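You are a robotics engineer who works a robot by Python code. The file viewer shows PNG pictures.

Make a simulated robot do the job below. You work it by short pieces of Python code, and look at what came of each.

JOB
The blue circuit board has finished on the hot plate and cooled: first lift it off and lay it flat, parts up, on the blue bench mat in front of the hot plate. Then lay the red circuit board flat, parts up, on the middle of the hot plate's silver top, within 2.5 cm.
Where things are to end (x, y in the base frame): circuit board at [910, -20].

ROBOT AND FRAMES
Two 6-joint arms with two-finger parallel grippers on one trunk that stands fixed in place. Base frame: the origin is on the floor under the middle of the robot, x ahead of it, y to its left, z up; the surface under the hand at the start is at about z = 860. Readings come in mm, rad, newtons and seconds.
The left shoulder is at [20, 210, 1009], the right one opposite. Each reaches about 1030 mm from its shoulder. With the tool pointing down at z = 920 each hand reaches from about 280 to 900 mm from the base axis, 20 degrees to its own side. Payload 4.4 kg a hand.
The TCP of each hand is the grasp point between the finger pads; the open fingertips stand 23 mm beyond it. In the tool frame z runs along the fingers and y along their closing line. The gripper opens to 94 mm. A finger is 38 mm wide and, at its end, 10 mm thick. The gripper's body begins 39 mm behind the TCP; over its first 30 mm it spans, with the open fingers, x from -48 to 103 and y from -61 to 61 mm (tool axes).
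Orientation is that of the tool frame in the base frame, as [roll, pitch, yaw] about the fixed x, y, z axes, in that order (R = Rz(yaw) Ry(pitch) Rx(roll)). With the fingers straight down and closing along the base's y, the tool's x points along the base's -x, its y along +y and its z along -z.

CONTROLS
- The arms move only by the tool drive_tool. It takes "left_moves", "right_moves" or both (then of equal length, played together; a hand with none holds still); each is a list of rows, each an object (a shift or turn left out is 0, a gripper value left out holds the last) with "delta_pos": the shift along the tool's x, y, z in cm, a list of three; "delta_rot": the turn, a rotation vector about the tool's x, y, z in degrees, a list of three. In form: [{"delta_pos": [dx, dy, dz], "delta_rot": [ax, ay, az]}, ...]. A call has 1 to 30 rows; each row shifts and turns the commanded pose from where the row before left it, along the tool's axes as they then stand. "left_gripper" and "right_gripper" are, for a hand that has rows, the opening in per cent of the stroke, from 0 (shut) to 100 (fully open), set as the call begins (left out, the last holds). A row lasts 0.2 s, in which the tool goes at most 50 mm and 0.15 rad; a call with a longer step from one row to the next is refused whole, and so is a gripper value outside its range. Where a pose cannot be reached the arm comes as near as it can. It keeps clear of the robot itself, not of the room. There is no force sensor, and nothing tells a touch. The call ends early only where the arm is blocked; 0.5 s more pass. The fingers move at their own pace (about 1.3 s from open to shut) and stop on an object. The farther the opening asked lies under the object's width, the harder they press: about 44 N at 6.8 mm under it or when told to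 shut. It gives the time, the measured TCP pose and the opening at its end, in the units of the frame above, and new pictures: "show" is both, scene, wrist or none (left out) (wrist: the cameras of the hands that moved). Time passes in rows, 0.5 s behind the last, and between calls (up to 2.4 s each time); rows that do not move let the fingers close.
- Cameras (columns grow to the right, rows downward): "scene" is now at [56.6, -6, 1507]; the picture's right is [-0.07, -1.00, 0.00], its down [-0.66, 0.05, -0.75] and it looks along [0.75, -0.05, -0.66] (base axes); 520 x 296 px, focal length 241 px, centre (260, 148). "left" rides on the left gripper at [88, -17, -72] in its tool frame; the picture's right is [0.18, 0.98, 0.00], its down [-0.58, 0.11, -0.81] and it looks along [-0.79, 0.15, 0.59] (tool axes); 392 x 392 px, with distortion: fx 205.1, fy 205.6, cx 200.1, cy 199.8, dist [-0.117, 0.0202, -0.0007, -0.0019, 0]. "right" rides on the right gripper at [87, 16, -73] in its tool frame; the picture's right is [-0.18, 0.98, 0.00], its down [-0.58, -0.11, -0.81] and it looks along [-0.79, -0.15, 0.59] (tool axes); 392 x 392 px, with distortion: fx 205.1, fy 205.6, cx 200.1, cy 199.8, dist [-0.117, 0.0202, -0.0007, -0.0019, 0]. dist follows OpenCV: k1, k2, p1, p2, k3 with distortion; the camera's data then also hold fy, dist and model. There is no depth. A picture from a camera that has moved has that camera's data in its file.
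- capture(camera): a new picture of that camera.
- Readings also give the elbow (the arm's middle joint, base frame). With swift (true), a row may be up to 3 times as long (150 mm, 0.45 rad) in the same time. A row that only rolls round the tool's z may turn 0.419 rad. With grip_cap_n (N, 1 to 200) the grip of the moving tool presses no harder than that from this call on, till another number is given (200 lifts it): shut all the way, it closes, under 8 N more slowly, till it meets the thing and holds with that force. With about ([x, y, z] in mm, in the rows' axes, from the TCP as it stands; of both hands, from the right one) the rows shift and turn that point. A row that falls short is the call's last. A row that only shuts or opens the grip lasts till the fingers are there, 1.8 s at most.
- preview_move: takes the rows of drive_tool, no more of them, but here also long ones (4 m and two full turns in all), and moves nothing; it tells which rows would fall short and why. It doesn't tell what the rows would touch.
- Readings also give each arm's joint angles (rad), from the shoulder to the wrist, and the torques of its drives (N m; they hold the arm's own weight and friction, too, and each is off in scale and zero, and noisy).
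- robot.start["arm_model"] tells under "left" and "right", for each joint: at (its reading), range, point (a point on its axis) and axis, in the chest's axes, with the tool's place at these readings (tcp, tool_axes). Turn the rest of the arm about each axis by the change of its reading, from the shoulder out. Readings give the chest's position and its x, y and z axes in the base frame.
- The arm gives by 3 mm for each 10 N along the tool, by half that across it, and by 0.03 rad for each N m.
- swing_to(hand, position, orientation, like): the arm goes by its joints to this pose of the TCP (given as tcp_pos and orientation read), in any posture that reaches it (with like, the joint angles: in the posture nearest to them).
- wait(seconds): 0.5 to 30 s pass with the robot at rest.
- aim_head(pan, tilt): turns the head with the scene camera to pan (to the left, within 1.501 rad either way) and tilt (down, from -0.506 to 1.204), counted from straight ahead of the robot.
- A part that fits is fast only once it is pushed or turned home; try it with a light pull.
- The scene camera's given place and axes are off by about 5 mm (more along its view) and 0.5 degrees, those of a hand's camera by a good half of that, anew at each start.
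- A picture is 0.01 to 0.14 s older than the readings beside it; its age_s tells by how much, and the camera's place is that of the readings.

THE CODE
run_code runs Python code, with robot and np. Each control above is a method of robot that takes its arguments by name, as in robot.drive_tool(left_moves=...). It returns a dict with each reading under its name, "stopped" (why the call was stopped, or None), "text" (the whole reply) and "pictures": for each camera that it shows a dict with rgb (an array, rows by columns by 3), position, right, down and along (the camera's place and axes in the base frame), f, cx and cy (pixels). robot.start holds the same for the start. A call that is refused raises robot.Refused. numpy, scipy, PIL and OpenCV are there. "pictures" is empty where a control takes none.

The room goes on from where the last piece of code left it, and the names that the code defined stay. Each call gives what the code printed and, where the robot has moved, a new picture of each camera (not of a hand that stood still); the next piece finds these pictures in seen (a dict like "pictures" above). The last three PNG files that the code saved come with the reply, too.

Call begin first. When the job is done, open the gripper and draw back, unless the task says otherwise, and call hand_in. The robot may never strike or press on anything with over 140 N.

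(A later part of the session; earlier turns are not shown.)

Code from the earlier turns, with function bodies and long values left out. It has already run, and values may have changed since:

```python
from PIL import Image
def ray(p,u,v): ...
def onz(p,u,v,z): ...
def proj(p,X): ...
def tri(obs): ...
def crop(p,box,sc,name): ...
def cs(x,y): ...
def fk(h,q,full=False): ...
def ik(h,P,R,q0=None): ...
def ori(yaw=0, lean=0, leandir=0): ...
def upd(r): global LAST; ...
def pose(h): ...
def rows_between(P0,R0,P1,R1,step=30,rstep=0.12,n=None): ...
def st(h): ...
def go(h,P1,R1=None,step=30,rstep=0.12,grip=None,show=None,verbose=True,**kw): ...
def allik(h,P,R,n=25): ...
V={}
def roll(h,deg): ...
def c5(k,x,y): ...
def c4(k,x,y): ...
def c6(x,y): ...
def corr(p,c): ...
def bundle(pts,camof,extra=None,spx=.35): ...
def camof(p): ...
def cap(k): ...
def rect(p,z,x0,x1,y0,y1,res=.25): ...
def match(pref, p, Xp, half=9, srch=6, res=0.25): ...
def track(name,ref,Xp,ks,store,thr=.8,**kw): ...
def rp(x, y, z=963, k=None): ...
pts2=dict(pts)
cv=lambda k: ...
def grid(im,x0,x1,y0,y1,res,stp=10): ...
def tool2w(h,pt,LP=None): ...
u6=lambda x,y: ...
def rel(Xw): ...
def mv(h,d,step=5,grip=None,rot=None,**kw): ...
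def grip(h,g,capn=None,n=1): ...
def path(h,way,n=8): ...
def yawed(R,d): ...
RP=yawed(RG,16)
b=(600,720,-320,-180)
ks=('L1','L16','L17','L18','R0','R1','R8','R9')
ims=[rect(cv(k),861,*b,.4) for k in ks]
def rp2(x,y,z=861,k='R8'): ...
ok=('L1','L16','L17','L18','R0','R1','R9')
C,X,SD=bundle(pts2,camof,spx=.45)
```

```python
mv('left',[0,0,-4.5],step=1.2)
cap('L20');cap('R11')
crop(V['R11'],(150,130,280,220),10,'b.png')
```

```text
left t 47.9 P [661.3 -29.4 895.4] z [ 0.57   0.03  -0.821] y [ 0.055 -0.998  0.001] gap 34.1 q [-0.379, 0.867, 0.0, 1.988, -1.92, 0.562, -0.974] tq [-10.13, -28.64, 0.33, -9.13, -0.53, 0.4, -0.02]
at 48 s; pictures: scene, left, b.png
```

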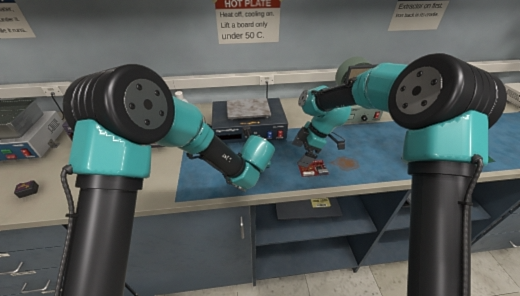

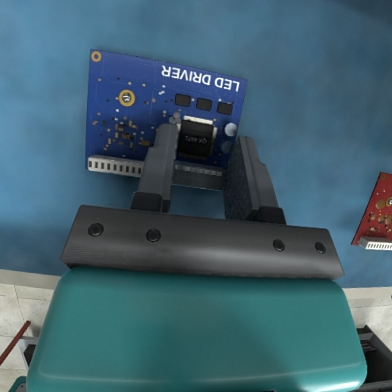

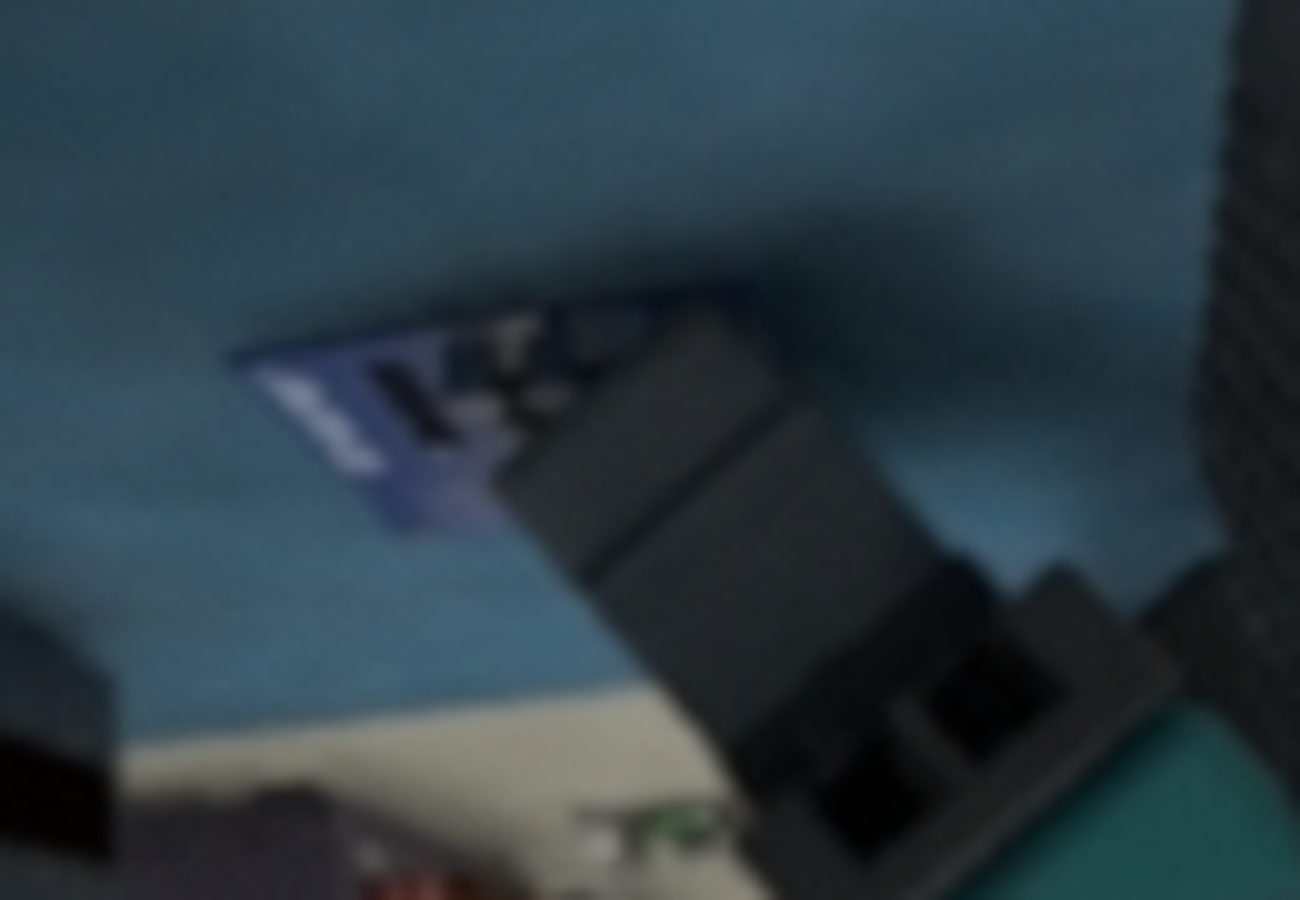

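```python
mv('left',[0,0,-0.8],step=1)
grip('left',41.5,n=4);cap('L21')
mv('left',[0,0,20],step=4);cap('L22')
mv('left',[0,0,70],step=20);cap('L23');cap('R12')
crop(V['R12'],(150,130,280,220),10,'b.png')
Image.fromarray(np.concatenate([V[k]['rgb'][:240] for k in ('L20','L21','L22')],1)).save('a.png')
```

```text
left t 48.3 P [661.5 -30.  894.2] z [ 0.57   0.03  -0.821] y [ 0.055 -0.998  0.001] gap 34.1 q [-0.377, 0.869, 0.0, 1.988, -1.925, 0.562, -0.97] tq [-10.8, -29.15, 0.43, -9.22, -0.49, 0.4, 0.08]
left t 49.5 P [661.5 -30.1 894.3] z [ 0.569  0.035 -0.821] y [ 0.064 -0.998  0.001] gap 39.2 q [-0.38, 0.871, 0.0, 1.986, -1.916, 0.567, -0.969] tq [-10.58, -28.78, 0.29, -8.22, -0.45, 0.28, 0.1]
left t 51.0 P [660.6 -28.6 914.8] z [ 0.569  0.035 -0.821] y [ 0.064 -0.998  0.001] gap 39.2 q [-0.396, 0.838, 0.0, 1.986, -1.85, 0.562, -1.028] tq [-10.1, -28.49, 0.08, -8.3, -0.45, 0.18, 0.06]
left t 52.2 P [659.5 -28.7 985. ] z [ 0.569  0.035 -0.821] y [ 0.064 -0.998  0.001] gap 39.2 q [-0.463, 0.74, 0.0, 1.963, -1.593, 0.567, -1.258] tq [-10.12, -25.88, 0.58, -9.57, -0.66, 0.29, 0.09]
at 52 s; pictures: scene, left, b.png, a.png
```

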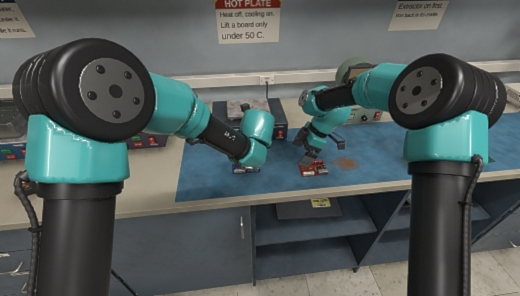

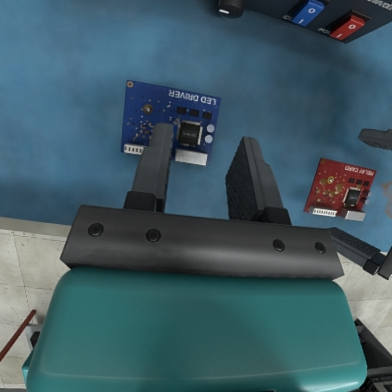

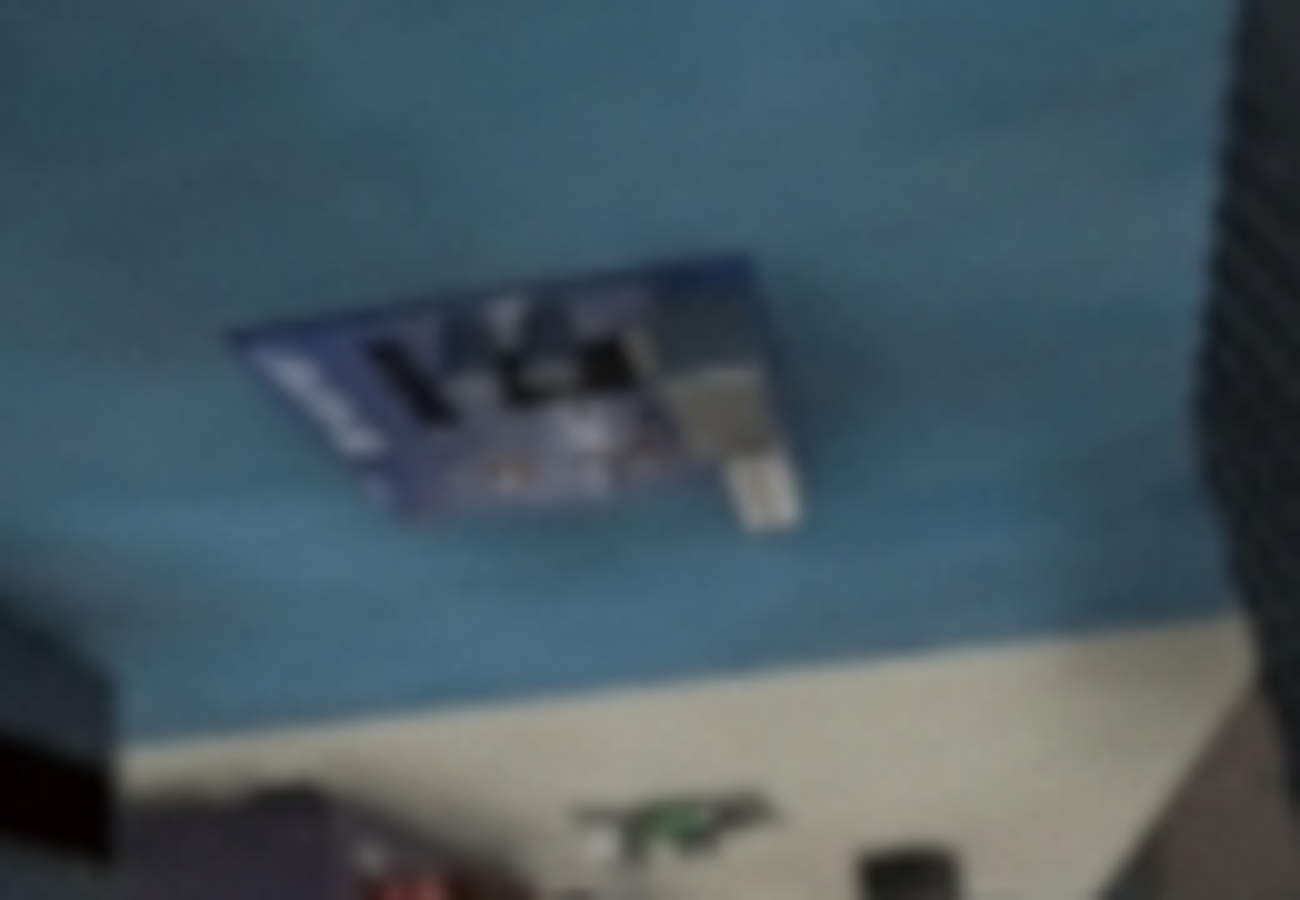

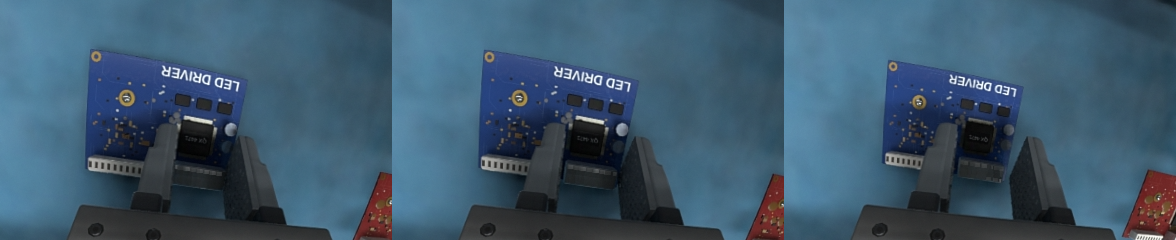

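```python
go('right',(670,-260,1010),ori(90,15,90))
go('right',(650,-470,1000),ori(90,18,90))
RR=ori(183,35,3)
path('left',[((628,-275,985),RR),((628,-275,895),RR)])
go('left',(625,-270,985),RR,step=25);cap('L24')
go('left',(625,-275,940),RR,step=12);cap('L25')
b=(600,720,-320,-180)
Image.fromarray(grid(rect(cv('L25'),875,*b,.125),*b,.125)).save('a.png')
```

```text
right t 53.4 P [ 669.6 -262.  1008.9] z [-0.005  0.262 -0.965] y [-1.     0.002  0.005] gap 94.1 q [-0.056, 0.632, 0.0, 1.506, -0.099, 1.014, -1.457] tq [-15.6, -19.31, -0.54, -9.74, -1.2, -0.18, 0.04]
right t 55.2 P [ 650.  -471.7 1000.5] z [ 0.001  0.306 -0.952] y [-1.    -0.    -0.002] gap 94.1 q [0.262, 0.634, 0.0, 1.311, -0.04, 1.189, -1.817] tq [-15.12, -20.55, -0.38, -9.95, -1.1, 0.01, -0.02]
[651.625 -90.275 984.7  ] [-0.564  0.801  0.     1.895 -1.494  0.608 -1.273] 0.0
[ 643.75 -151.85  984.8 ] [-0.657  0.872  0.     1.802 -1.39   0.651 -1.303] 0.0
[ 635.875 -213.425  984.9  ] [-0.743  0.951  0.     1.682 -1.279  0.698 -1.352] 0.0
[ 628. -275.  985.] [-0.82   1.039  0.     1.533 -1.165  0.755 -1.418] 0.0
[ 628.  -275.   962.5] [-0.808  1.062  0.     1.552 -1.215  0.734 -1.364] 0.0
[ 628. -275.  940.] [-0.796  1.087  0.     1.568 -1.267  0.715 -1.31 ] 0.0
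[ 628.  -275.   917.5] [-0.783  1.114  0.     1.58  -1.32   0.699 -1.255] 0.0
[ 628. -275.  895.] [-0.77   1.141  0.     1.588 -1.373  0.685 -1.202] 0.0
left t 57.5 P [ 625.1 -272.   984.3] z [ 0.575  0.028 -0.818] y [ 0.051 -0.999  0.001] gap 39.2 q [-0.817, 1.031, 0.0, 1.557, -1.187, 0.745, -1.395] tq [-8.86, -33.44, 0.66, -11.01, -0.99, 0.03, 0.05]
left t 58.7 P [ 624.5 -273.1  940.6] z [ 0.575  0.028 -0.818] y [ 0.051 -0.999  0.001] gap 39.2 q [-0.794, 1.08, 0.0, 1.587, -1.288, 0.709, -1.288] tq [-9.87, -34.57, 0.93, -10.34, -0.91, 0.09, 0.11]
at 59 s; pictures: scene, right, left, a.png
```

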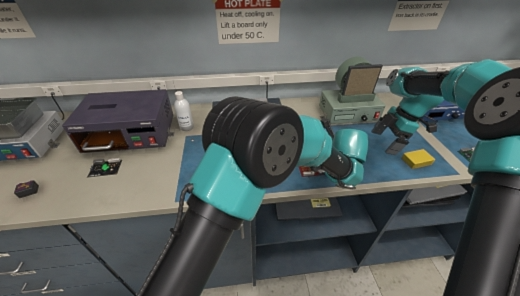

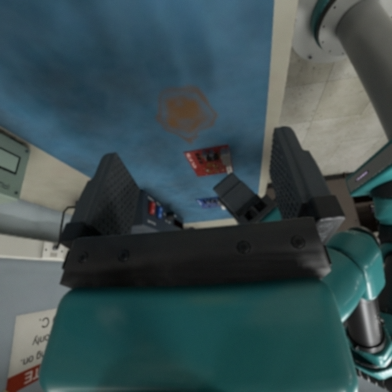

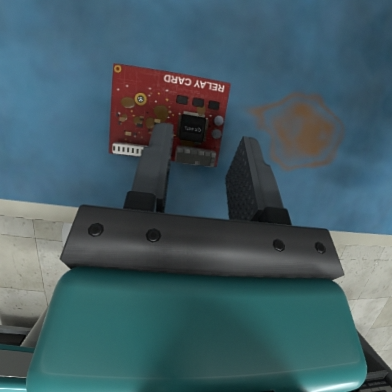

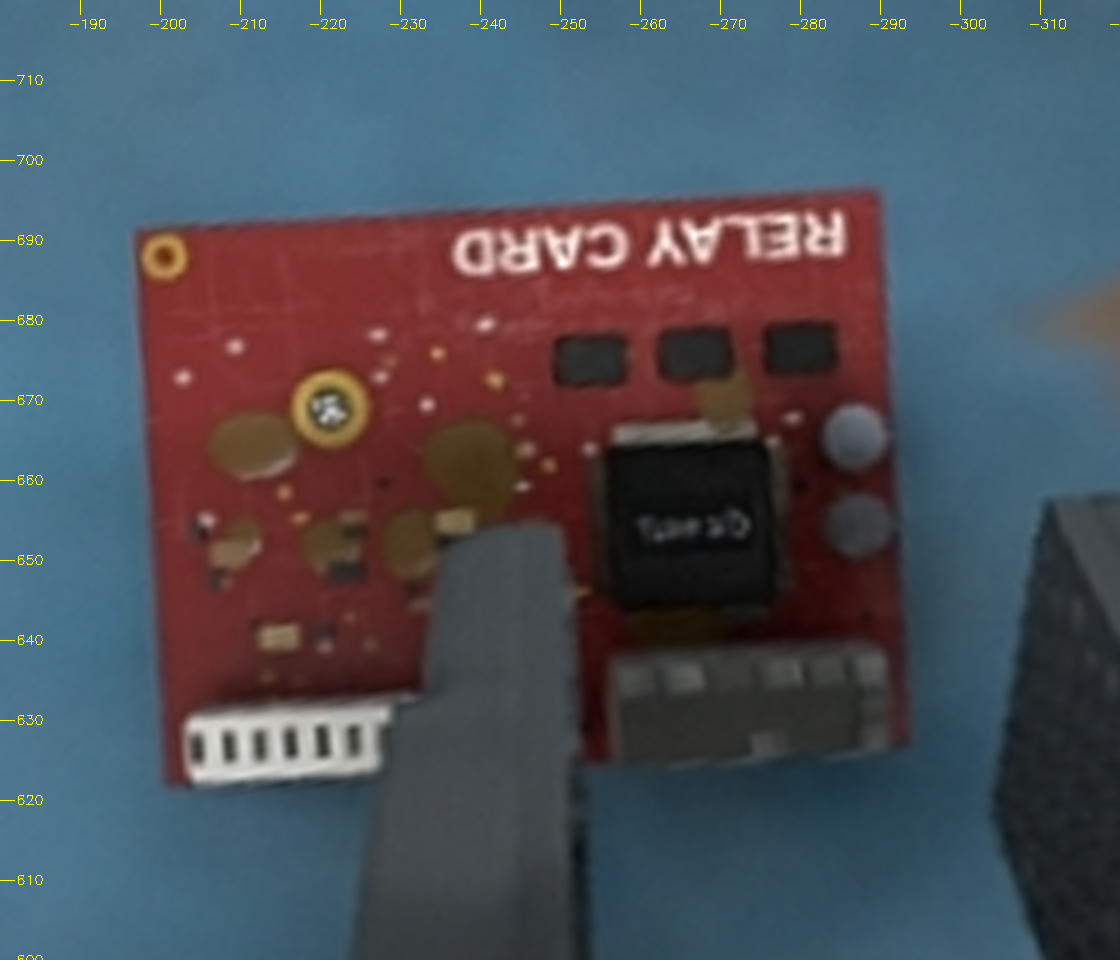

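```python
go('right',(650,-430,950),ori(90,20,90))
go('left',(632.5,-274,911),RR,step=6);cap('L26');cap('R13')
crop(V['L26'],(100,40,320,220),6,'a.png')
```

```text
right t 59.7 P [ 649.4 -428.6  950.8] z [ 0.002  0.343 -0.939] y [-1.     0.    -0.002] gap 94.1 q [0.239, 0.667, 0.0, 1.414, 0.0, 1.059, -1.812] tq [-14.48, -21.49, -0.1, -10.09, -0.8, 0.07, -0.11]
left t 61.2 P [ 633.  -274.   911.7] z [ 0.569  0.029 -0.822] y [ 0.05  -0.999 -0.   ] gap 39.2 q [-0.773, 1.126, 0.0, 1.569, -1.323, 0.691, -1.262] tq [-9.19, -34.23, 1.13, -10.05, -0.96, 0.18, 0.1]
at 61 s; pictures: scene, right, left, a.png
```

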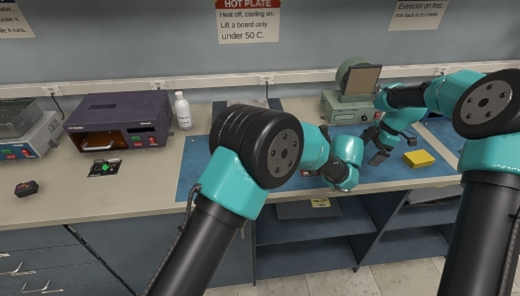

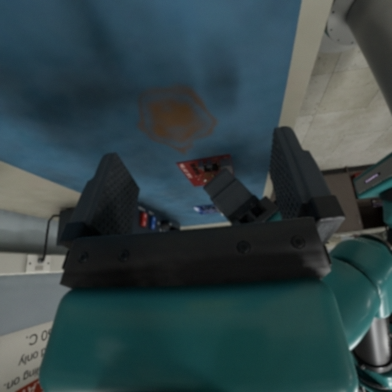

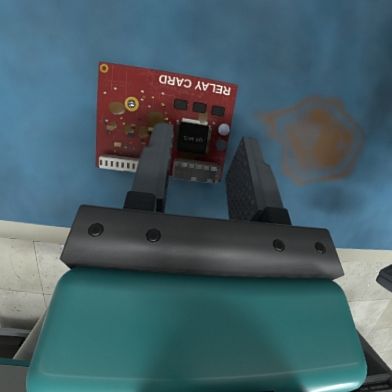

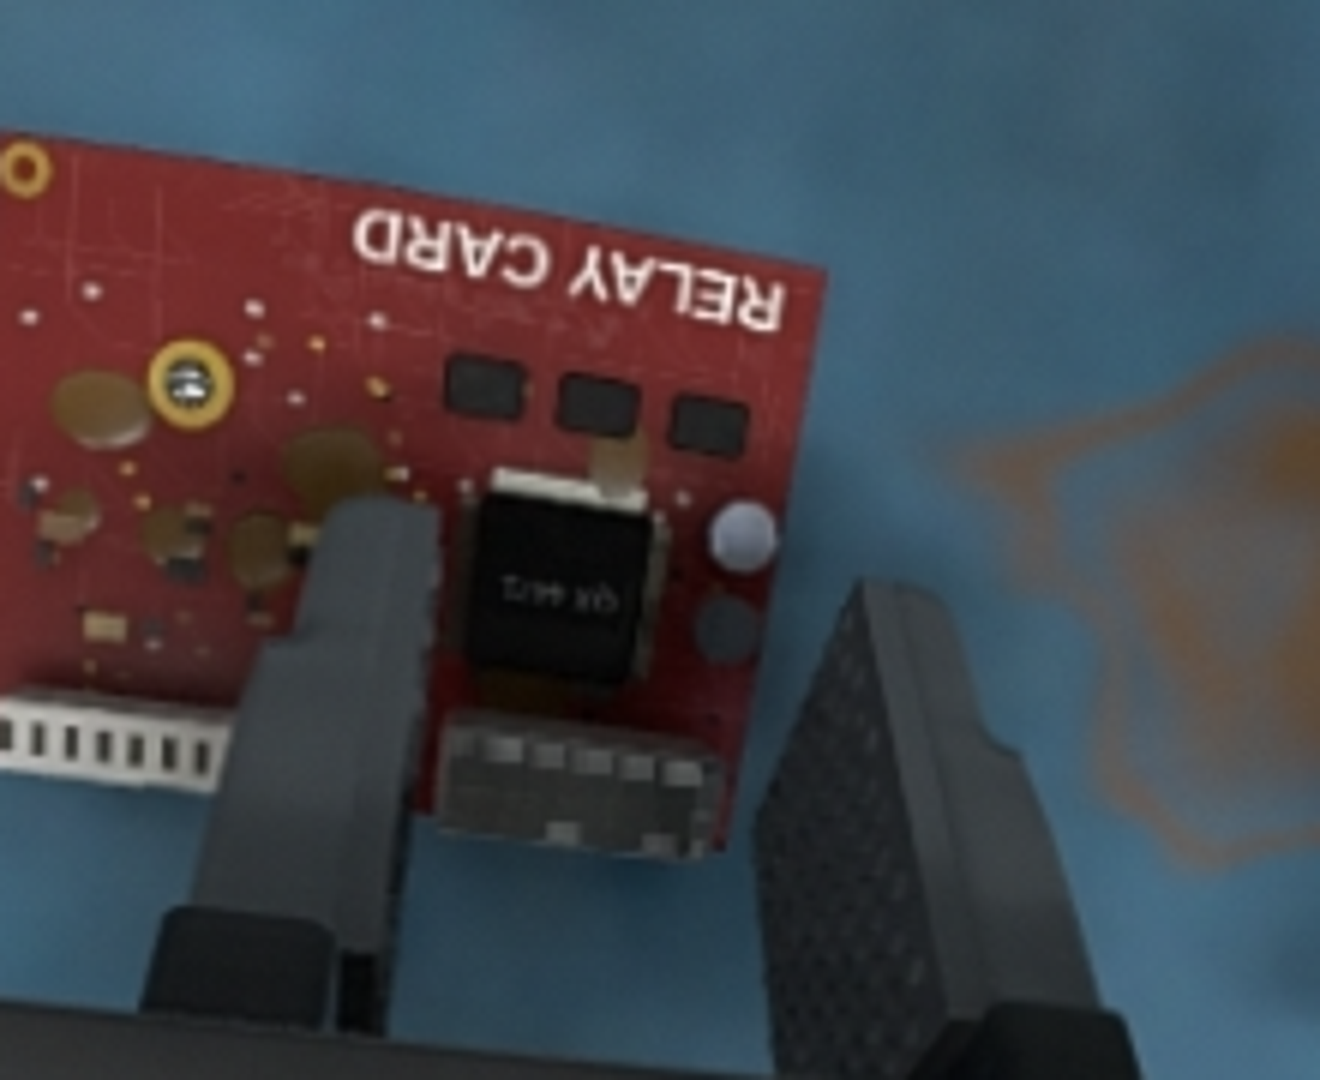

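```python
mv('left',[-0.7,0,-10],step=3)
mv('left',[0,0,-7.3],step=2)
cap('L27')
crop(V['L27'],(100,40,320,220),6,'a.png')
```

```text
left t 62.4 P [ 633.  -274.   901.1] z [ 0.569  0.029 -0.822] y [ 0.05  -0.999 -0.   ] gap 39.2 q [-0.766, 1.138, 0.0, 1.573, -1.347, 0.684, -1.237] tq [-9.79, -33.55, 1.02, -10.45, -0.83, 0.01, 0.14]
left t 63.5 P [ 631.9 -273.8  893.5] z [ 0.569  0.028 -0.822] y [ 0.051 -0.999  0.001] gap 39.2 q [-0.763, 1.147, 0.0, 1.578, -1.365, 0.681, -1.218] tq [-9.49, -33.81, 0.49, -9.86, -0.9, 0.09, 0.11]
at 64 s; pictures: scene, left, a.png
```

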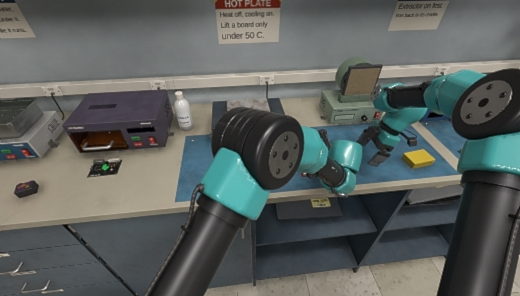

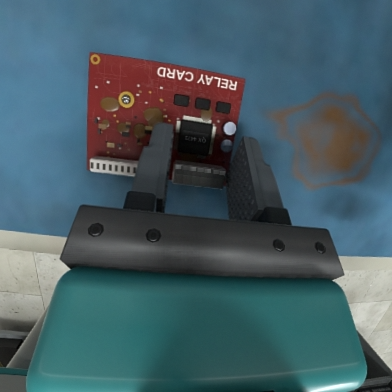

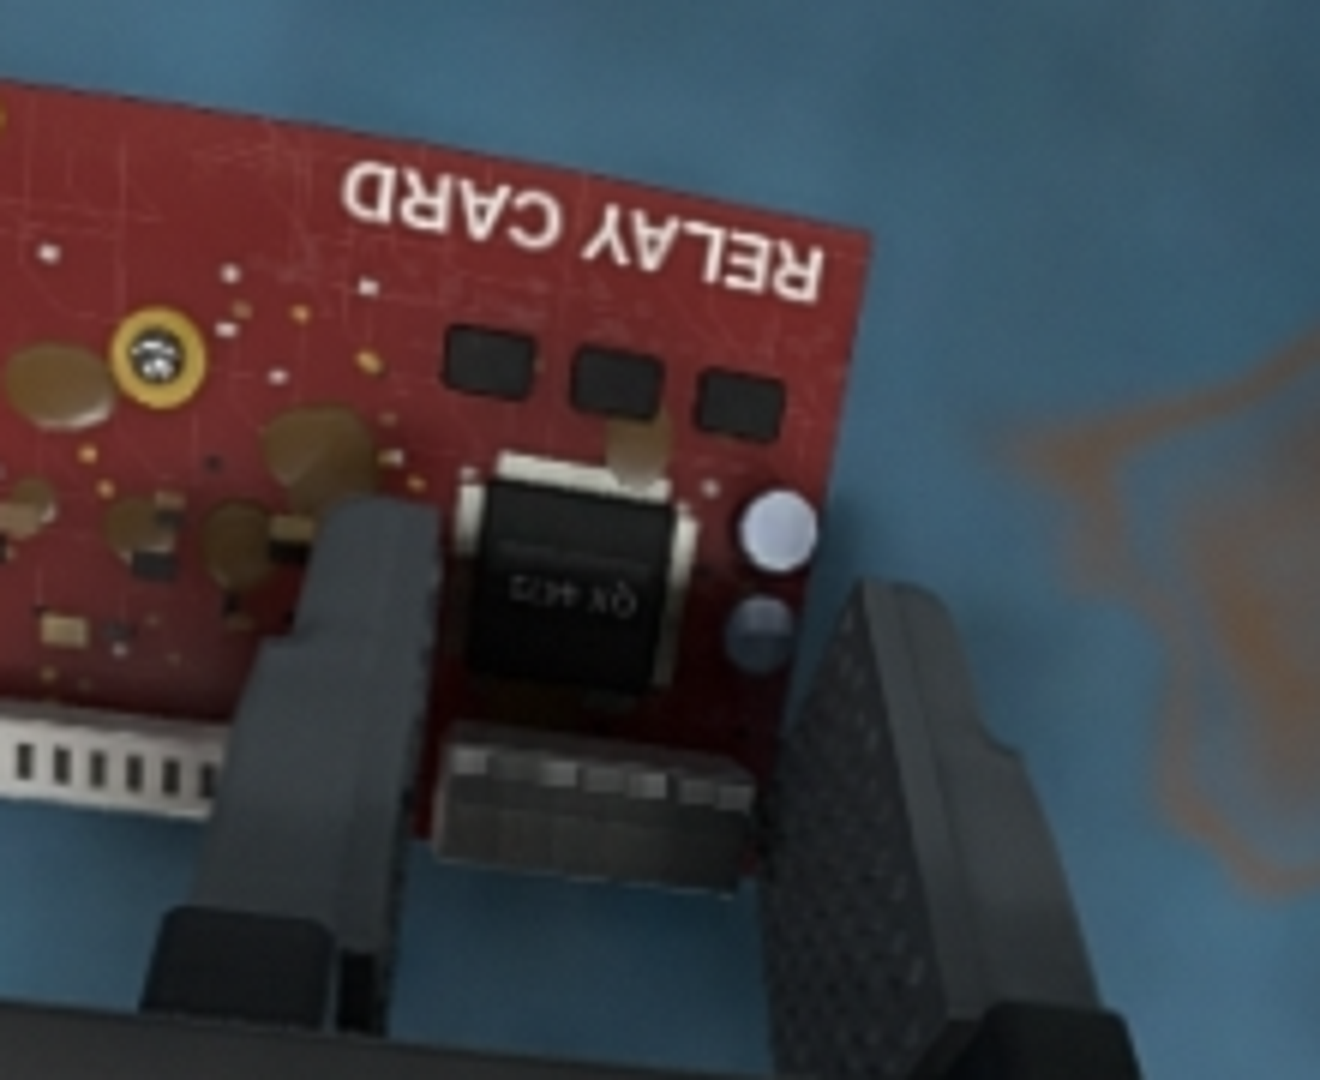

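```python
grip('left',0,20,n=6);cap('L28')
PG2,RG2=pose('left')
mv('left',[0,0,15],step=3);cap('L29');cap('R14')
Image.fromarray(np.concatenate([V[k]['rgb'][30:230,70:290] for k in ('L28','L29')],1)).resize((1540,700),Image.BICUBIC).save('a.png')
crop(V['R14'],(150,130,280,220),8,'b.png')
```

```text
left t 65.3 P [ 631.8 -273.9  893.5] z [ 0.568  0.034 -0.822] y [ 0.05  -0.999 -0.006] gap 34.2 q [-0.764, 1.148, 0.0, 1.574, -1.36, 0.688, -1.227] tq [-10.42, -34.58, 0.35, -10.21, -0.8, 0.15, 0.09]
left t 66.6 P [ 632.7 -273.3  908.9] z [ 0.568  0.032 -0.822] y [ 0.049 -0.999 -0.005] gap 34.2 q [-0.773, 1.129, 0.0, 1.571, -1.326, 0.695, -1.26] tq [-9.61, -33.52, 0.94, -11.01, -0.86, 0.33, 0.06]
at 67 s; pictures: scene, left, a.png, b.png
```

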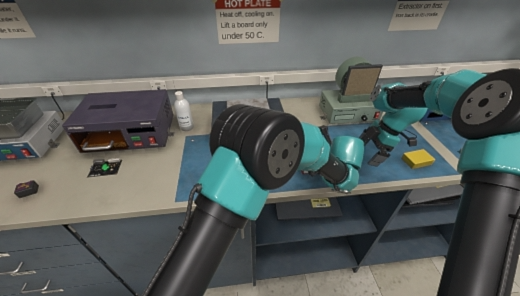

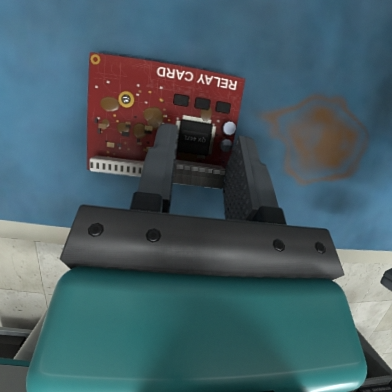

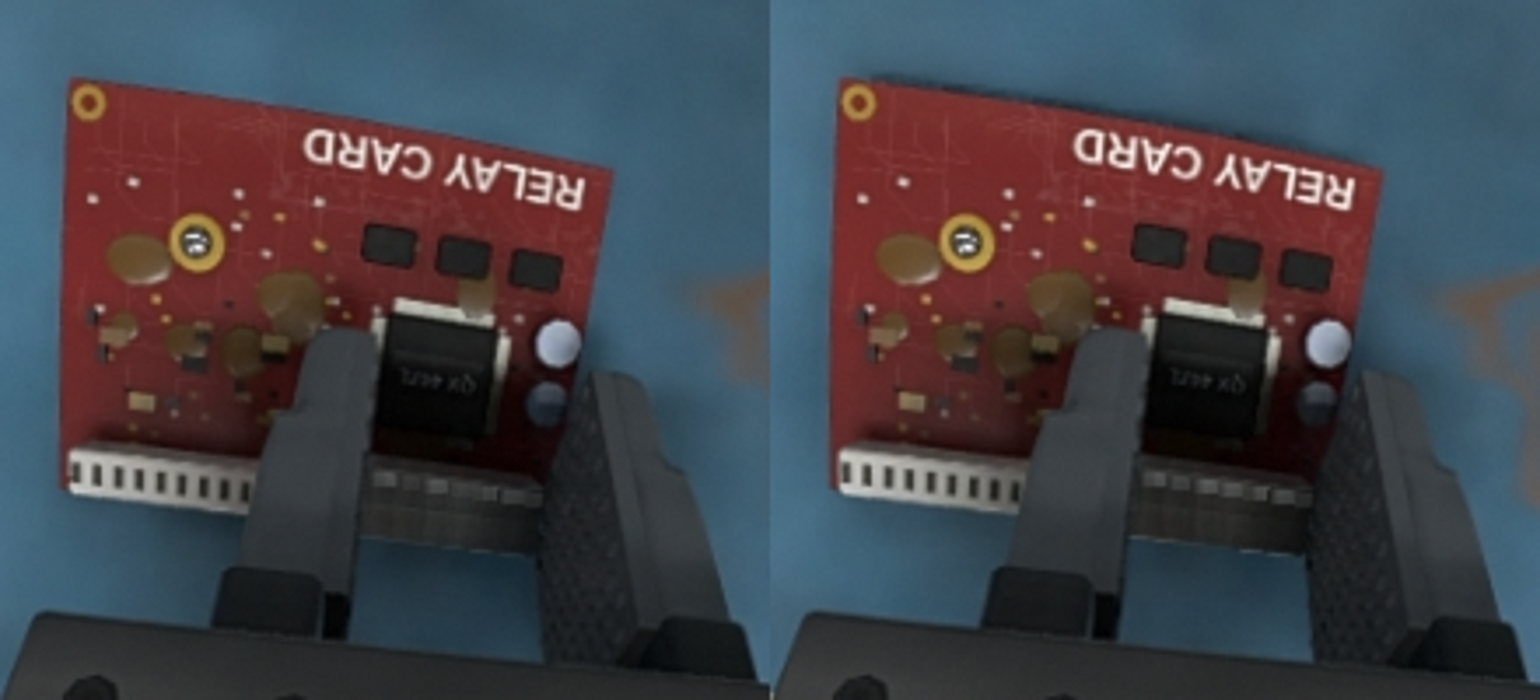

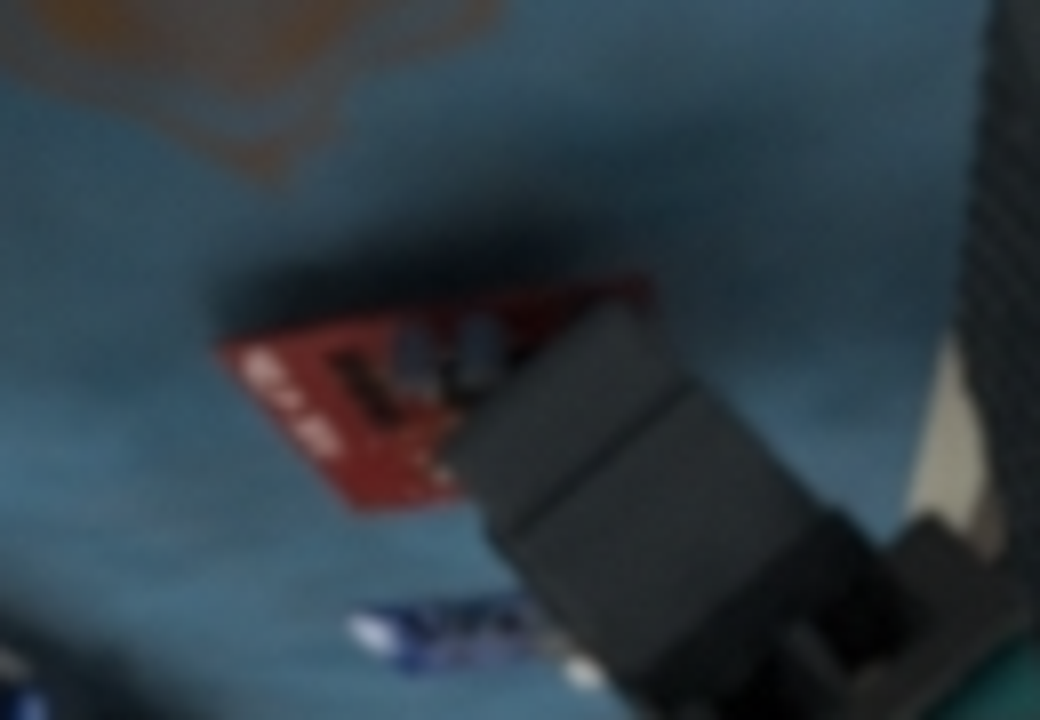

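```python
p=cv('L28')
u35=lambda x,y:(70+x/3.5-.5,30+y/3.5-.5)
fl,fr,nl=[onz(p,*u35(*c),860.3) for c in ((70,76),(612,169),(59,489))]
print(fl,fr,nl,np.linalg.norm(fl-fr),np.linalg.norm(fl-nl))
cen=(fr+nl)/2;off=cen-PG2;print(cen,off)
p=cv('L14');print('blue screw-fr',np.linalg.norm(onz(p,*u6(162,348),971.4)-onz(p,*u6(887,241),971.4)))
p=cv('L27');print('red screw-fr',np.linalg.norm(onz(p,*u6(158,358),860.3)-onz(p,*u6(873,233),860.3)))
pc=(X['p_nr']+X['p_fl'])/2;print('plate',pc)
T=np.array([912.5,-19,0])-off;T[2]=1004.5;print(T)
path('left',[((632,-274,1050),RG2),((T[0],T[1],1050),RG2),(T,RG2)])
go('left',(632,-274,1050),RG2,step=20)
r=go('left',(T[0],T[1],1045),RG2,step=20);cap('L30')
```

```text
[ 693.58 -191.43  860.3 ] [ 699.167 -291.467  860.3  ] [ 618.04  -195.343  860.3  ] 100.1924216731358 75.64089345672924
[ 658.603 -243.405  860.3  ] [ 26.803  30.495 -33.2  ]
blue screw-fr 80.64819994529807
red screw-fr 80.35960780977098
plate [913.177 -18.687 969.665]
[ 885.697  -49.495 1004.5  ]
[ 632.525 -273.475  944.175] [-0.793  1.086  0.     1.551 -1.24   0.721 -1.348] 0.0
[ 632.35 -273.65  979.45] [-0.813  1.049  0.     1.523 -1.16   0.754 -1.433] 0.0
[ 632.175 -273.825 1014.725] [-0.832  1.017  0.     1.487 -1.086  0.794 -1.515] 0.0
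[ 632. -274. 1050.] [-0.849  0.988  0.     1.442 -1.018  0.84  -1.595] 0.0
[ 695.424 -217.874 1050.   ] [-0.737  0.986  0.     1.388 -1.019  0.805 -1.714] 0.0
[ 758.848 -161.748 1050.   ] [-0.633  1.008  0.     1.278 -0.979  0.789 -1.875] 0.0
[ 822.272 -105.622 1050.   ] [-0.537  1.063  0.     1.094 -0.891  0.804 -2.082] 0.0
[ 885.697  -49.495 1050.   ] [-0.452  1.181  0.     0.77  -0.751  0.89  -2.354] 0.0
[ 885.697  -49.495 1038.625] [-0.446  1.181  0.     0.8   -0.767  0.865 -2.332] 0.0
[ 885.697  -49.495 1027.25 ] [-0.441  1.183  0.     0.827 -0.784  0.841 -2.31 ] 0.0
[ 885.697  -49.495 1015.875] [-0.436  1.186  0.     0.851 -0.801  0.819 -2.288] 0.0
[ 885.697  -49.495 1004.5  ] [-0.43   1.19   0.     0.873 -0.818  0.797 -2.267] 0.0
left t 68.6 P [ 630.8 -274.7 1049.8] z [ 0.568  0.036 -0.822] y [ 0.059 -0.998 -0.004] gap 34.2 q [-0.85, 0.988, 0.0, 1.445, -1.021, 0.841, -1.585] tq [-8.99, -31.94, 1.37, -12.28, -1.2, -0.02, 0.04]
left t 72.7 P [ 888.4  -49.9 1046.8] z [ 0.569  0.03  -0.822] y [ 0.048 -0.999 -0.004] gap 34.2 q [-0.449, 1.189, 0.0, 0.761, -0.747, 0.885, -2.36] tq [-13.53, -38.42, 0.72, -12.78, -1.19, -0.56, -0.02]
at 73 s; pictures: scene, left
```

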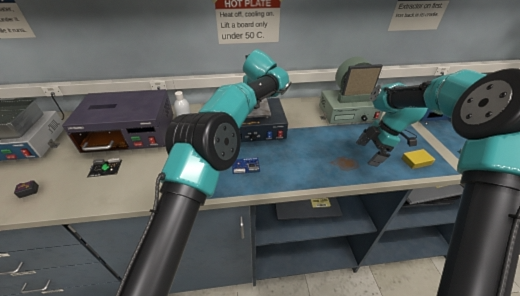

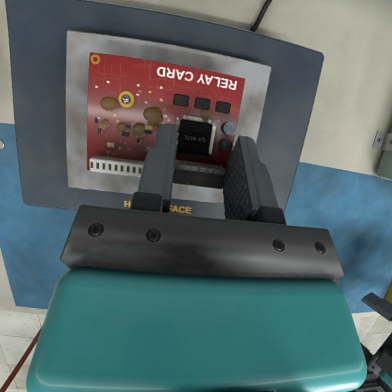

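```python
go('right',(670,-420,1060),ori(80,20,80))
go('right',(795,-190,1040),ori(60,30,60))
go('left',(T[0],T[1],1020),RG2,step=6)
go('left',(T[0],T[1],1009),RG2,step=3)
cap('L31');cap('R15')
crop(V['R15'],(130,110,290,220),8,'b.png')
b=(830,1000,-130,90)
Image.fromarray(grid(rect(cv('L31'),972,*b,.2),*b,.2,20)).save('a.png')
```

```text
right t 73.8 P [ 670.3 -418.1 1058.3] z [ 0.061  0.334 -0.941] y [-0.984  0.176 -0.001] gap 94.1 q [0.164, 0.59, 0.0, 1.281, 0.002, 1.21, -1.569] tq [-14.54, -19.29, -0.48, -11.47, -0.9, -0.16, 0.02]
right t 76.1 P [ 794.7 -191.1 1041.2] z [ 0.246  0.436 -0.866] y [-0.867  0.498  0.004] gap 94.1 q [-0.108, 0.815, 0.0, 1.108, 0.103, 0.96, -1.033] tq [-17.6, -22.47, -0.02, -10.85, -0.77, -0.42, -0.09]
left t 77.6 P [ 885.   -48.9 1019.5] z [ 0.569  0.037 -0.821] y [ 0.049 -0.999 -0.011] gap 34.2 q [-0.436, 1.183, 0.0, 0.85, -0.803, 0.822, -2.292] tq [-14.4, -38.01, 0.64, -12.68, -1.49, -0.49, 0.03]
left t 78.7 P [ 885.7  -51.7 1008. ] z [ 0.57   0.031 -0.821] y [ 0.048 -0.999 -0.005] gap 34.2 q [-0.431, 1.187, 0.0, 0.869, -0.813, 0.798, -2.274] tq [-14.27, -38.19, 0.82, -12.35, -1.4, -0.61, 0.13]
at 79 s; pictures: scene, right, left, b.png, a.png
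```

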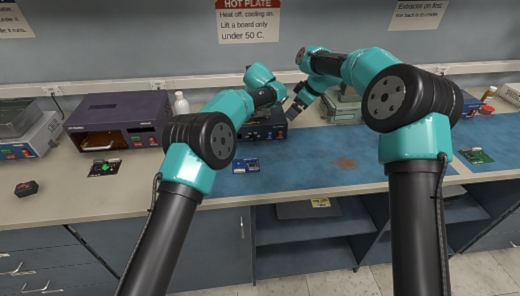

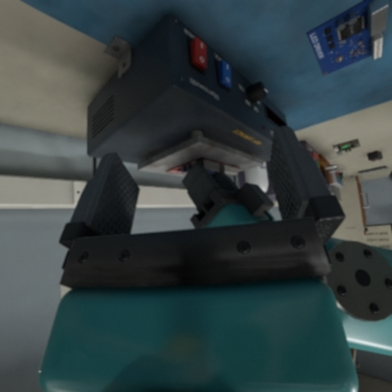

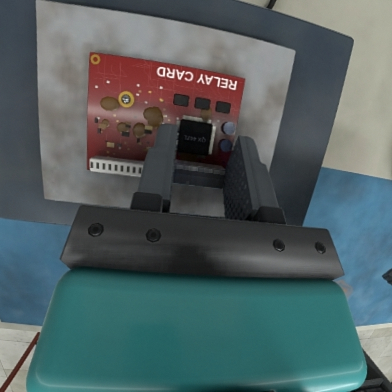

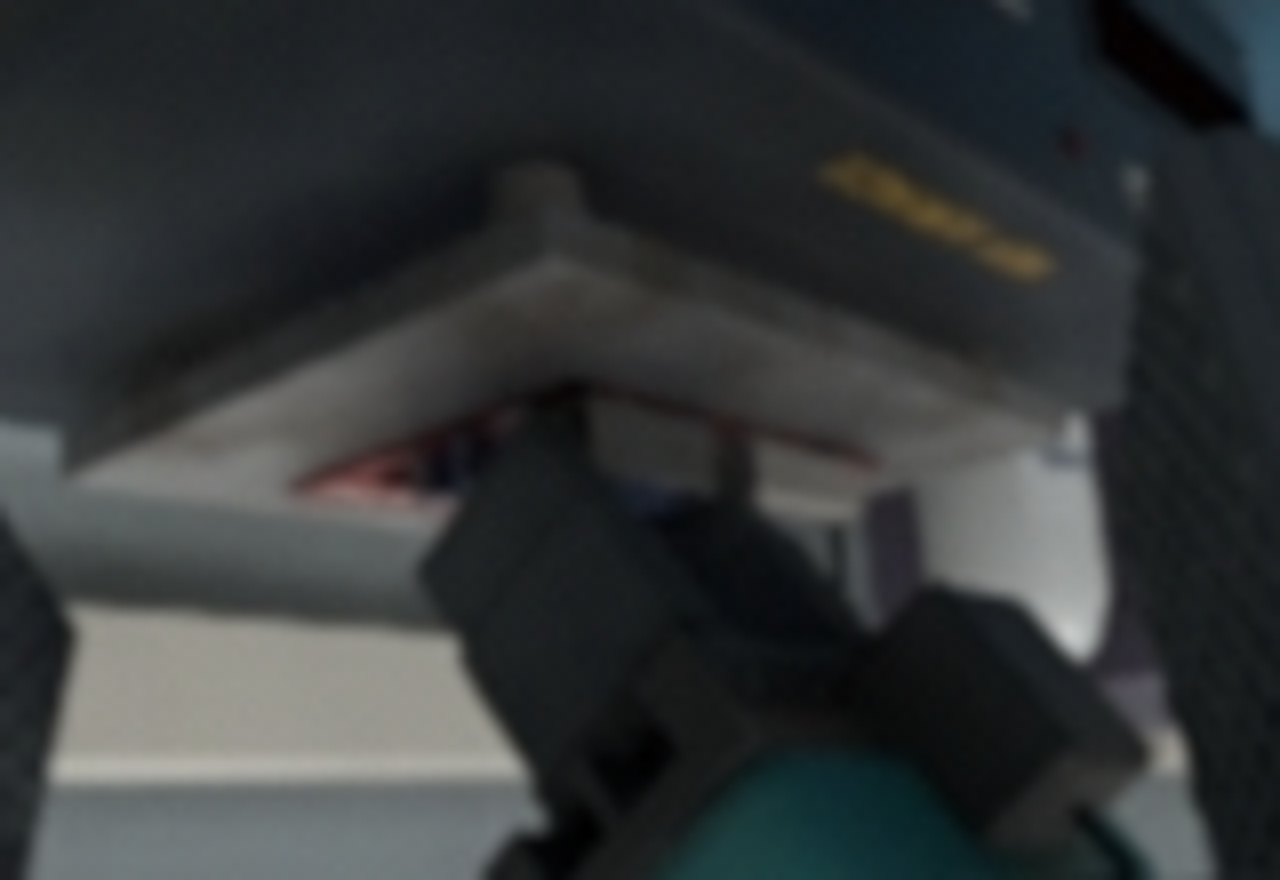

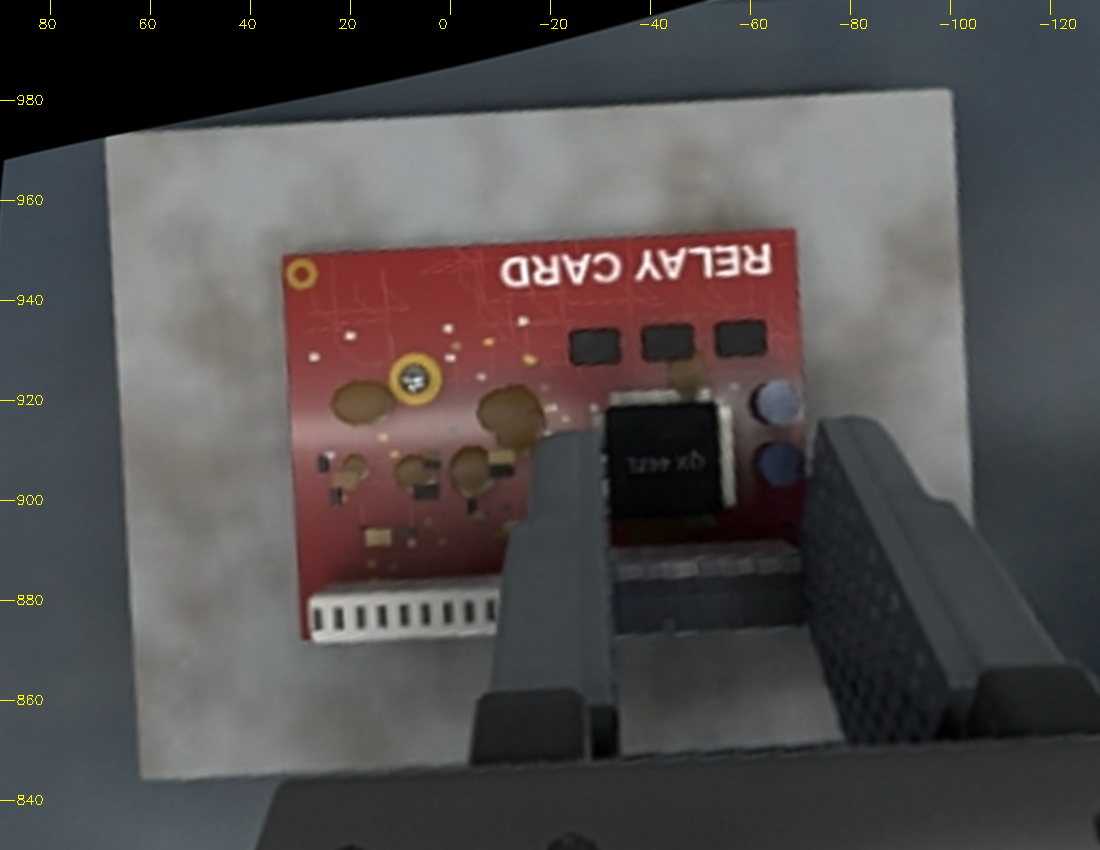

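```python
mv('left',[0,0.5,-4.0],step=1)
cap('L32');cap('R16')
crop(V['R16'],(130,110,290,220),8,'b.png')
Image.fromarray(grid(rect(cv('L32'),971,*b,.2),*b,.2,20)).save('a.png')
```

```text
left t 79.9 P [ 885.7  -50.5 1006.1] z [ 0.571  0.033 -0.82 ] y [ 0.048 -0.999 -0.007] gap 34.2 q [-0.431, 1.189, 0.0, 0.874, -0.82, 0.794, -2.267] tq [-13.51, -35.55, 0.23, -10.57, -1.09, -0.45, 0.2]
at 80 s; pictures: scene, b.png, a.png
```

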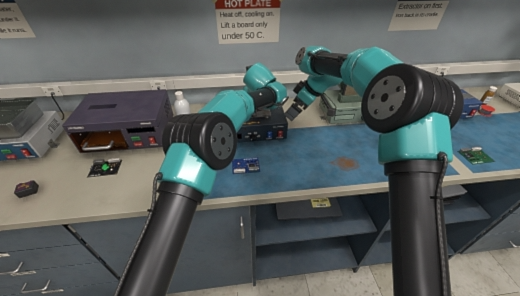

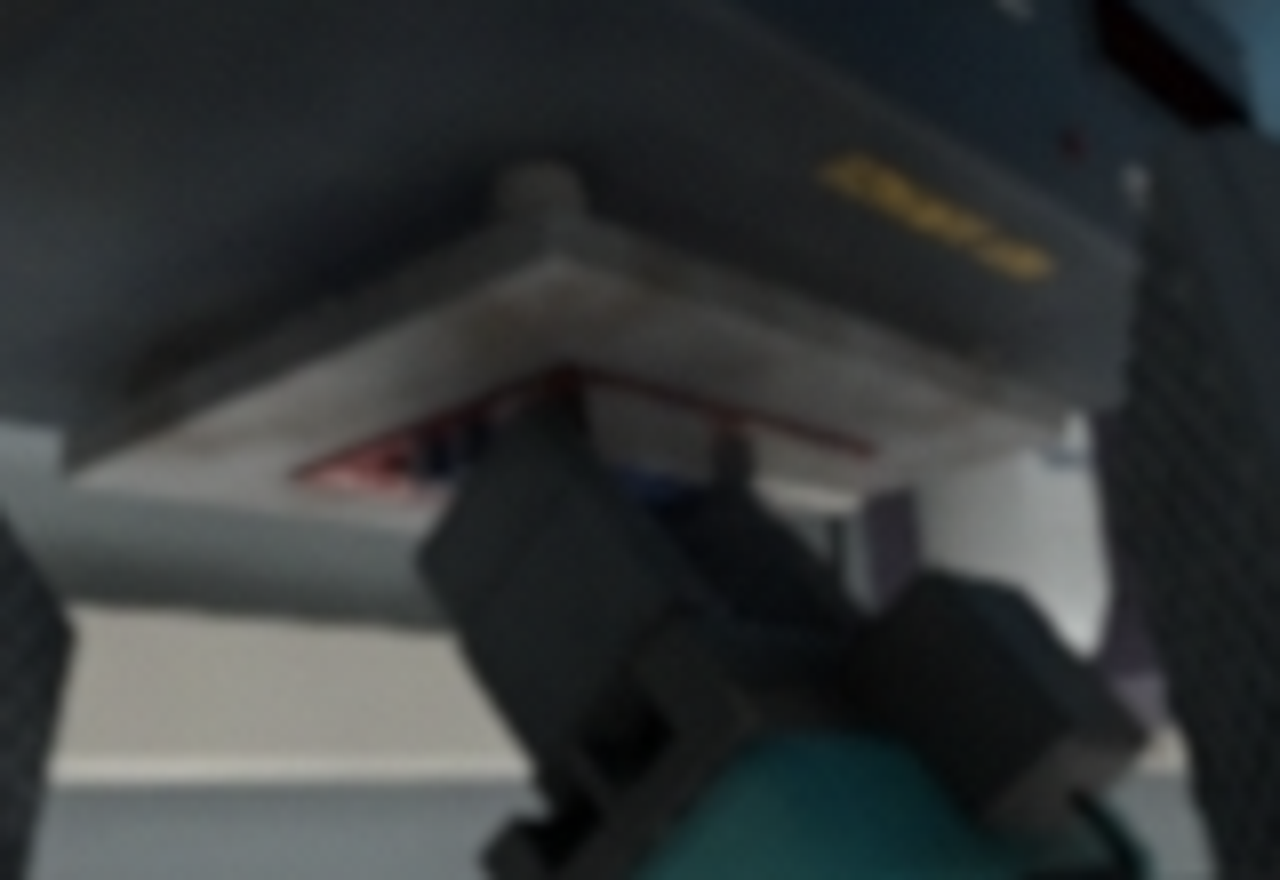

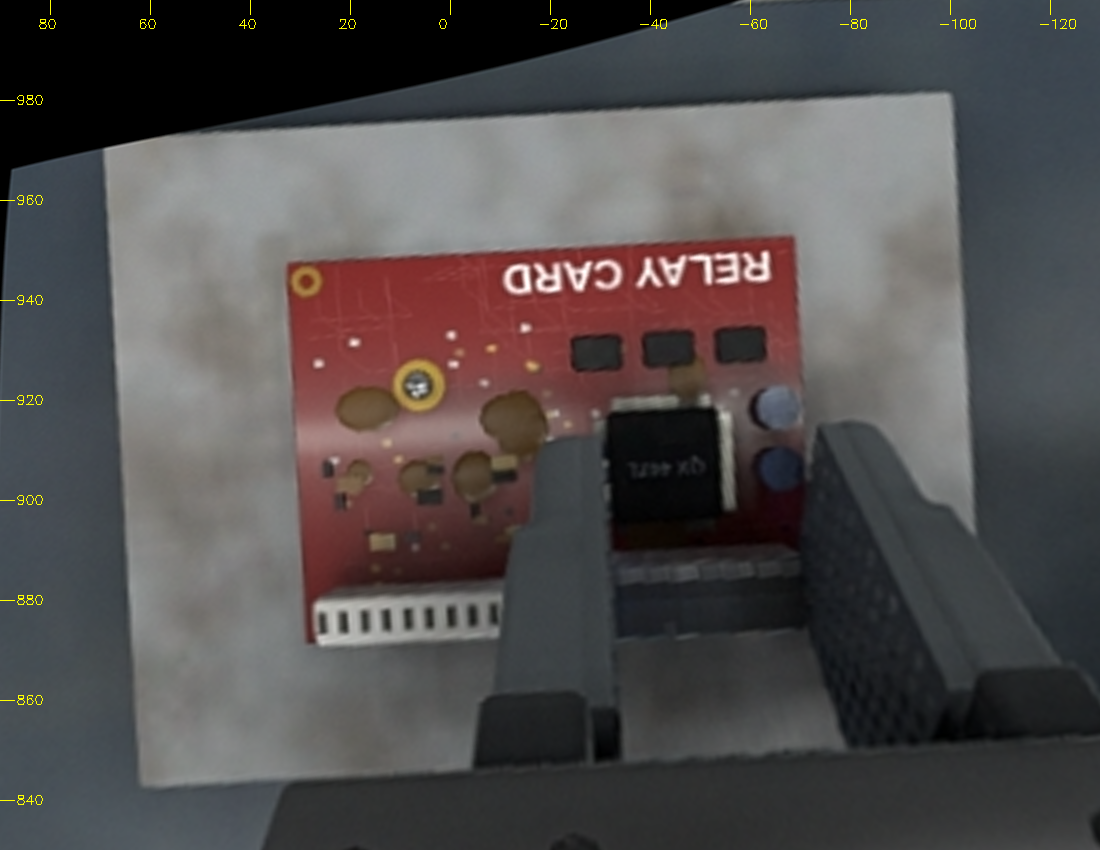

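```python
grip('left',41.5,n=4)
mv('left',[0,0,22],step=4);cap('L33')
mv('left',[-25,0,45],step=12)
go('left',(850,-20,1085),ori(183,42,3),grip=100);cap('L34');cap('R17')
crop(V['R17'],(130,110,290,220),8,'b.png')
Image.fromarray(grid(rect(cv('L34'),971,*b,.2),*b,.2,20)).save('a.png')
```

```text
left t 81.1 P [ 884.8  -51.3 1004.6] z [ 0.571  0.033 -0.82 ] y [ 0.046 -0.999 -0.008] gap 39.1 q [-0.429, 1.189, 0.0, 0.878, -0.824, 0.791, -2.264] tq [-13.68, -37.59, 0.65, -12.63, -1.42, -0.43, -0.01]
left t 82.8 P [ 885.7  -50.1 1026.9] z [ 0.571  0.033 -0.82 ] y [ 0.046 -0.999 -0.008] gap 39.1 q [-0.44, 1.18, 0.0, 0.836, -0.791, 0.833, -2.306] tq [-15.01, -37.64, 1.03, -12.72, -1.27, -0.3, 0.07]
left t 84.3 P [ 860.7  -49.2 1071.5] z [ 0.571  0.033 -0.82 ] y [ 0.046 -0.999 -0.008] gap 39.1 q [-0.469, 1.079, 0.0, 0.948, -0.799, 0.845, -2.271] tq [-13.12, -35.98, 0.58, -12.88, -1.25, -0.4, -0.05]
left t 85.2 P [ 851.1  -19.9 1085.2] z [ 0.667  0.035 -0.744] y [ 0.057 -0.998  0.004] gap 93.5 q [-0.435, 0.955, 0.0, 1.21, -1.063, 0.668, -2.016] tq [-13.17, -33.25, 0.05, -13.11, -1.13, -0.31, 0.03]
at 85 s; pictures: scene, left, b.png, a.png
```

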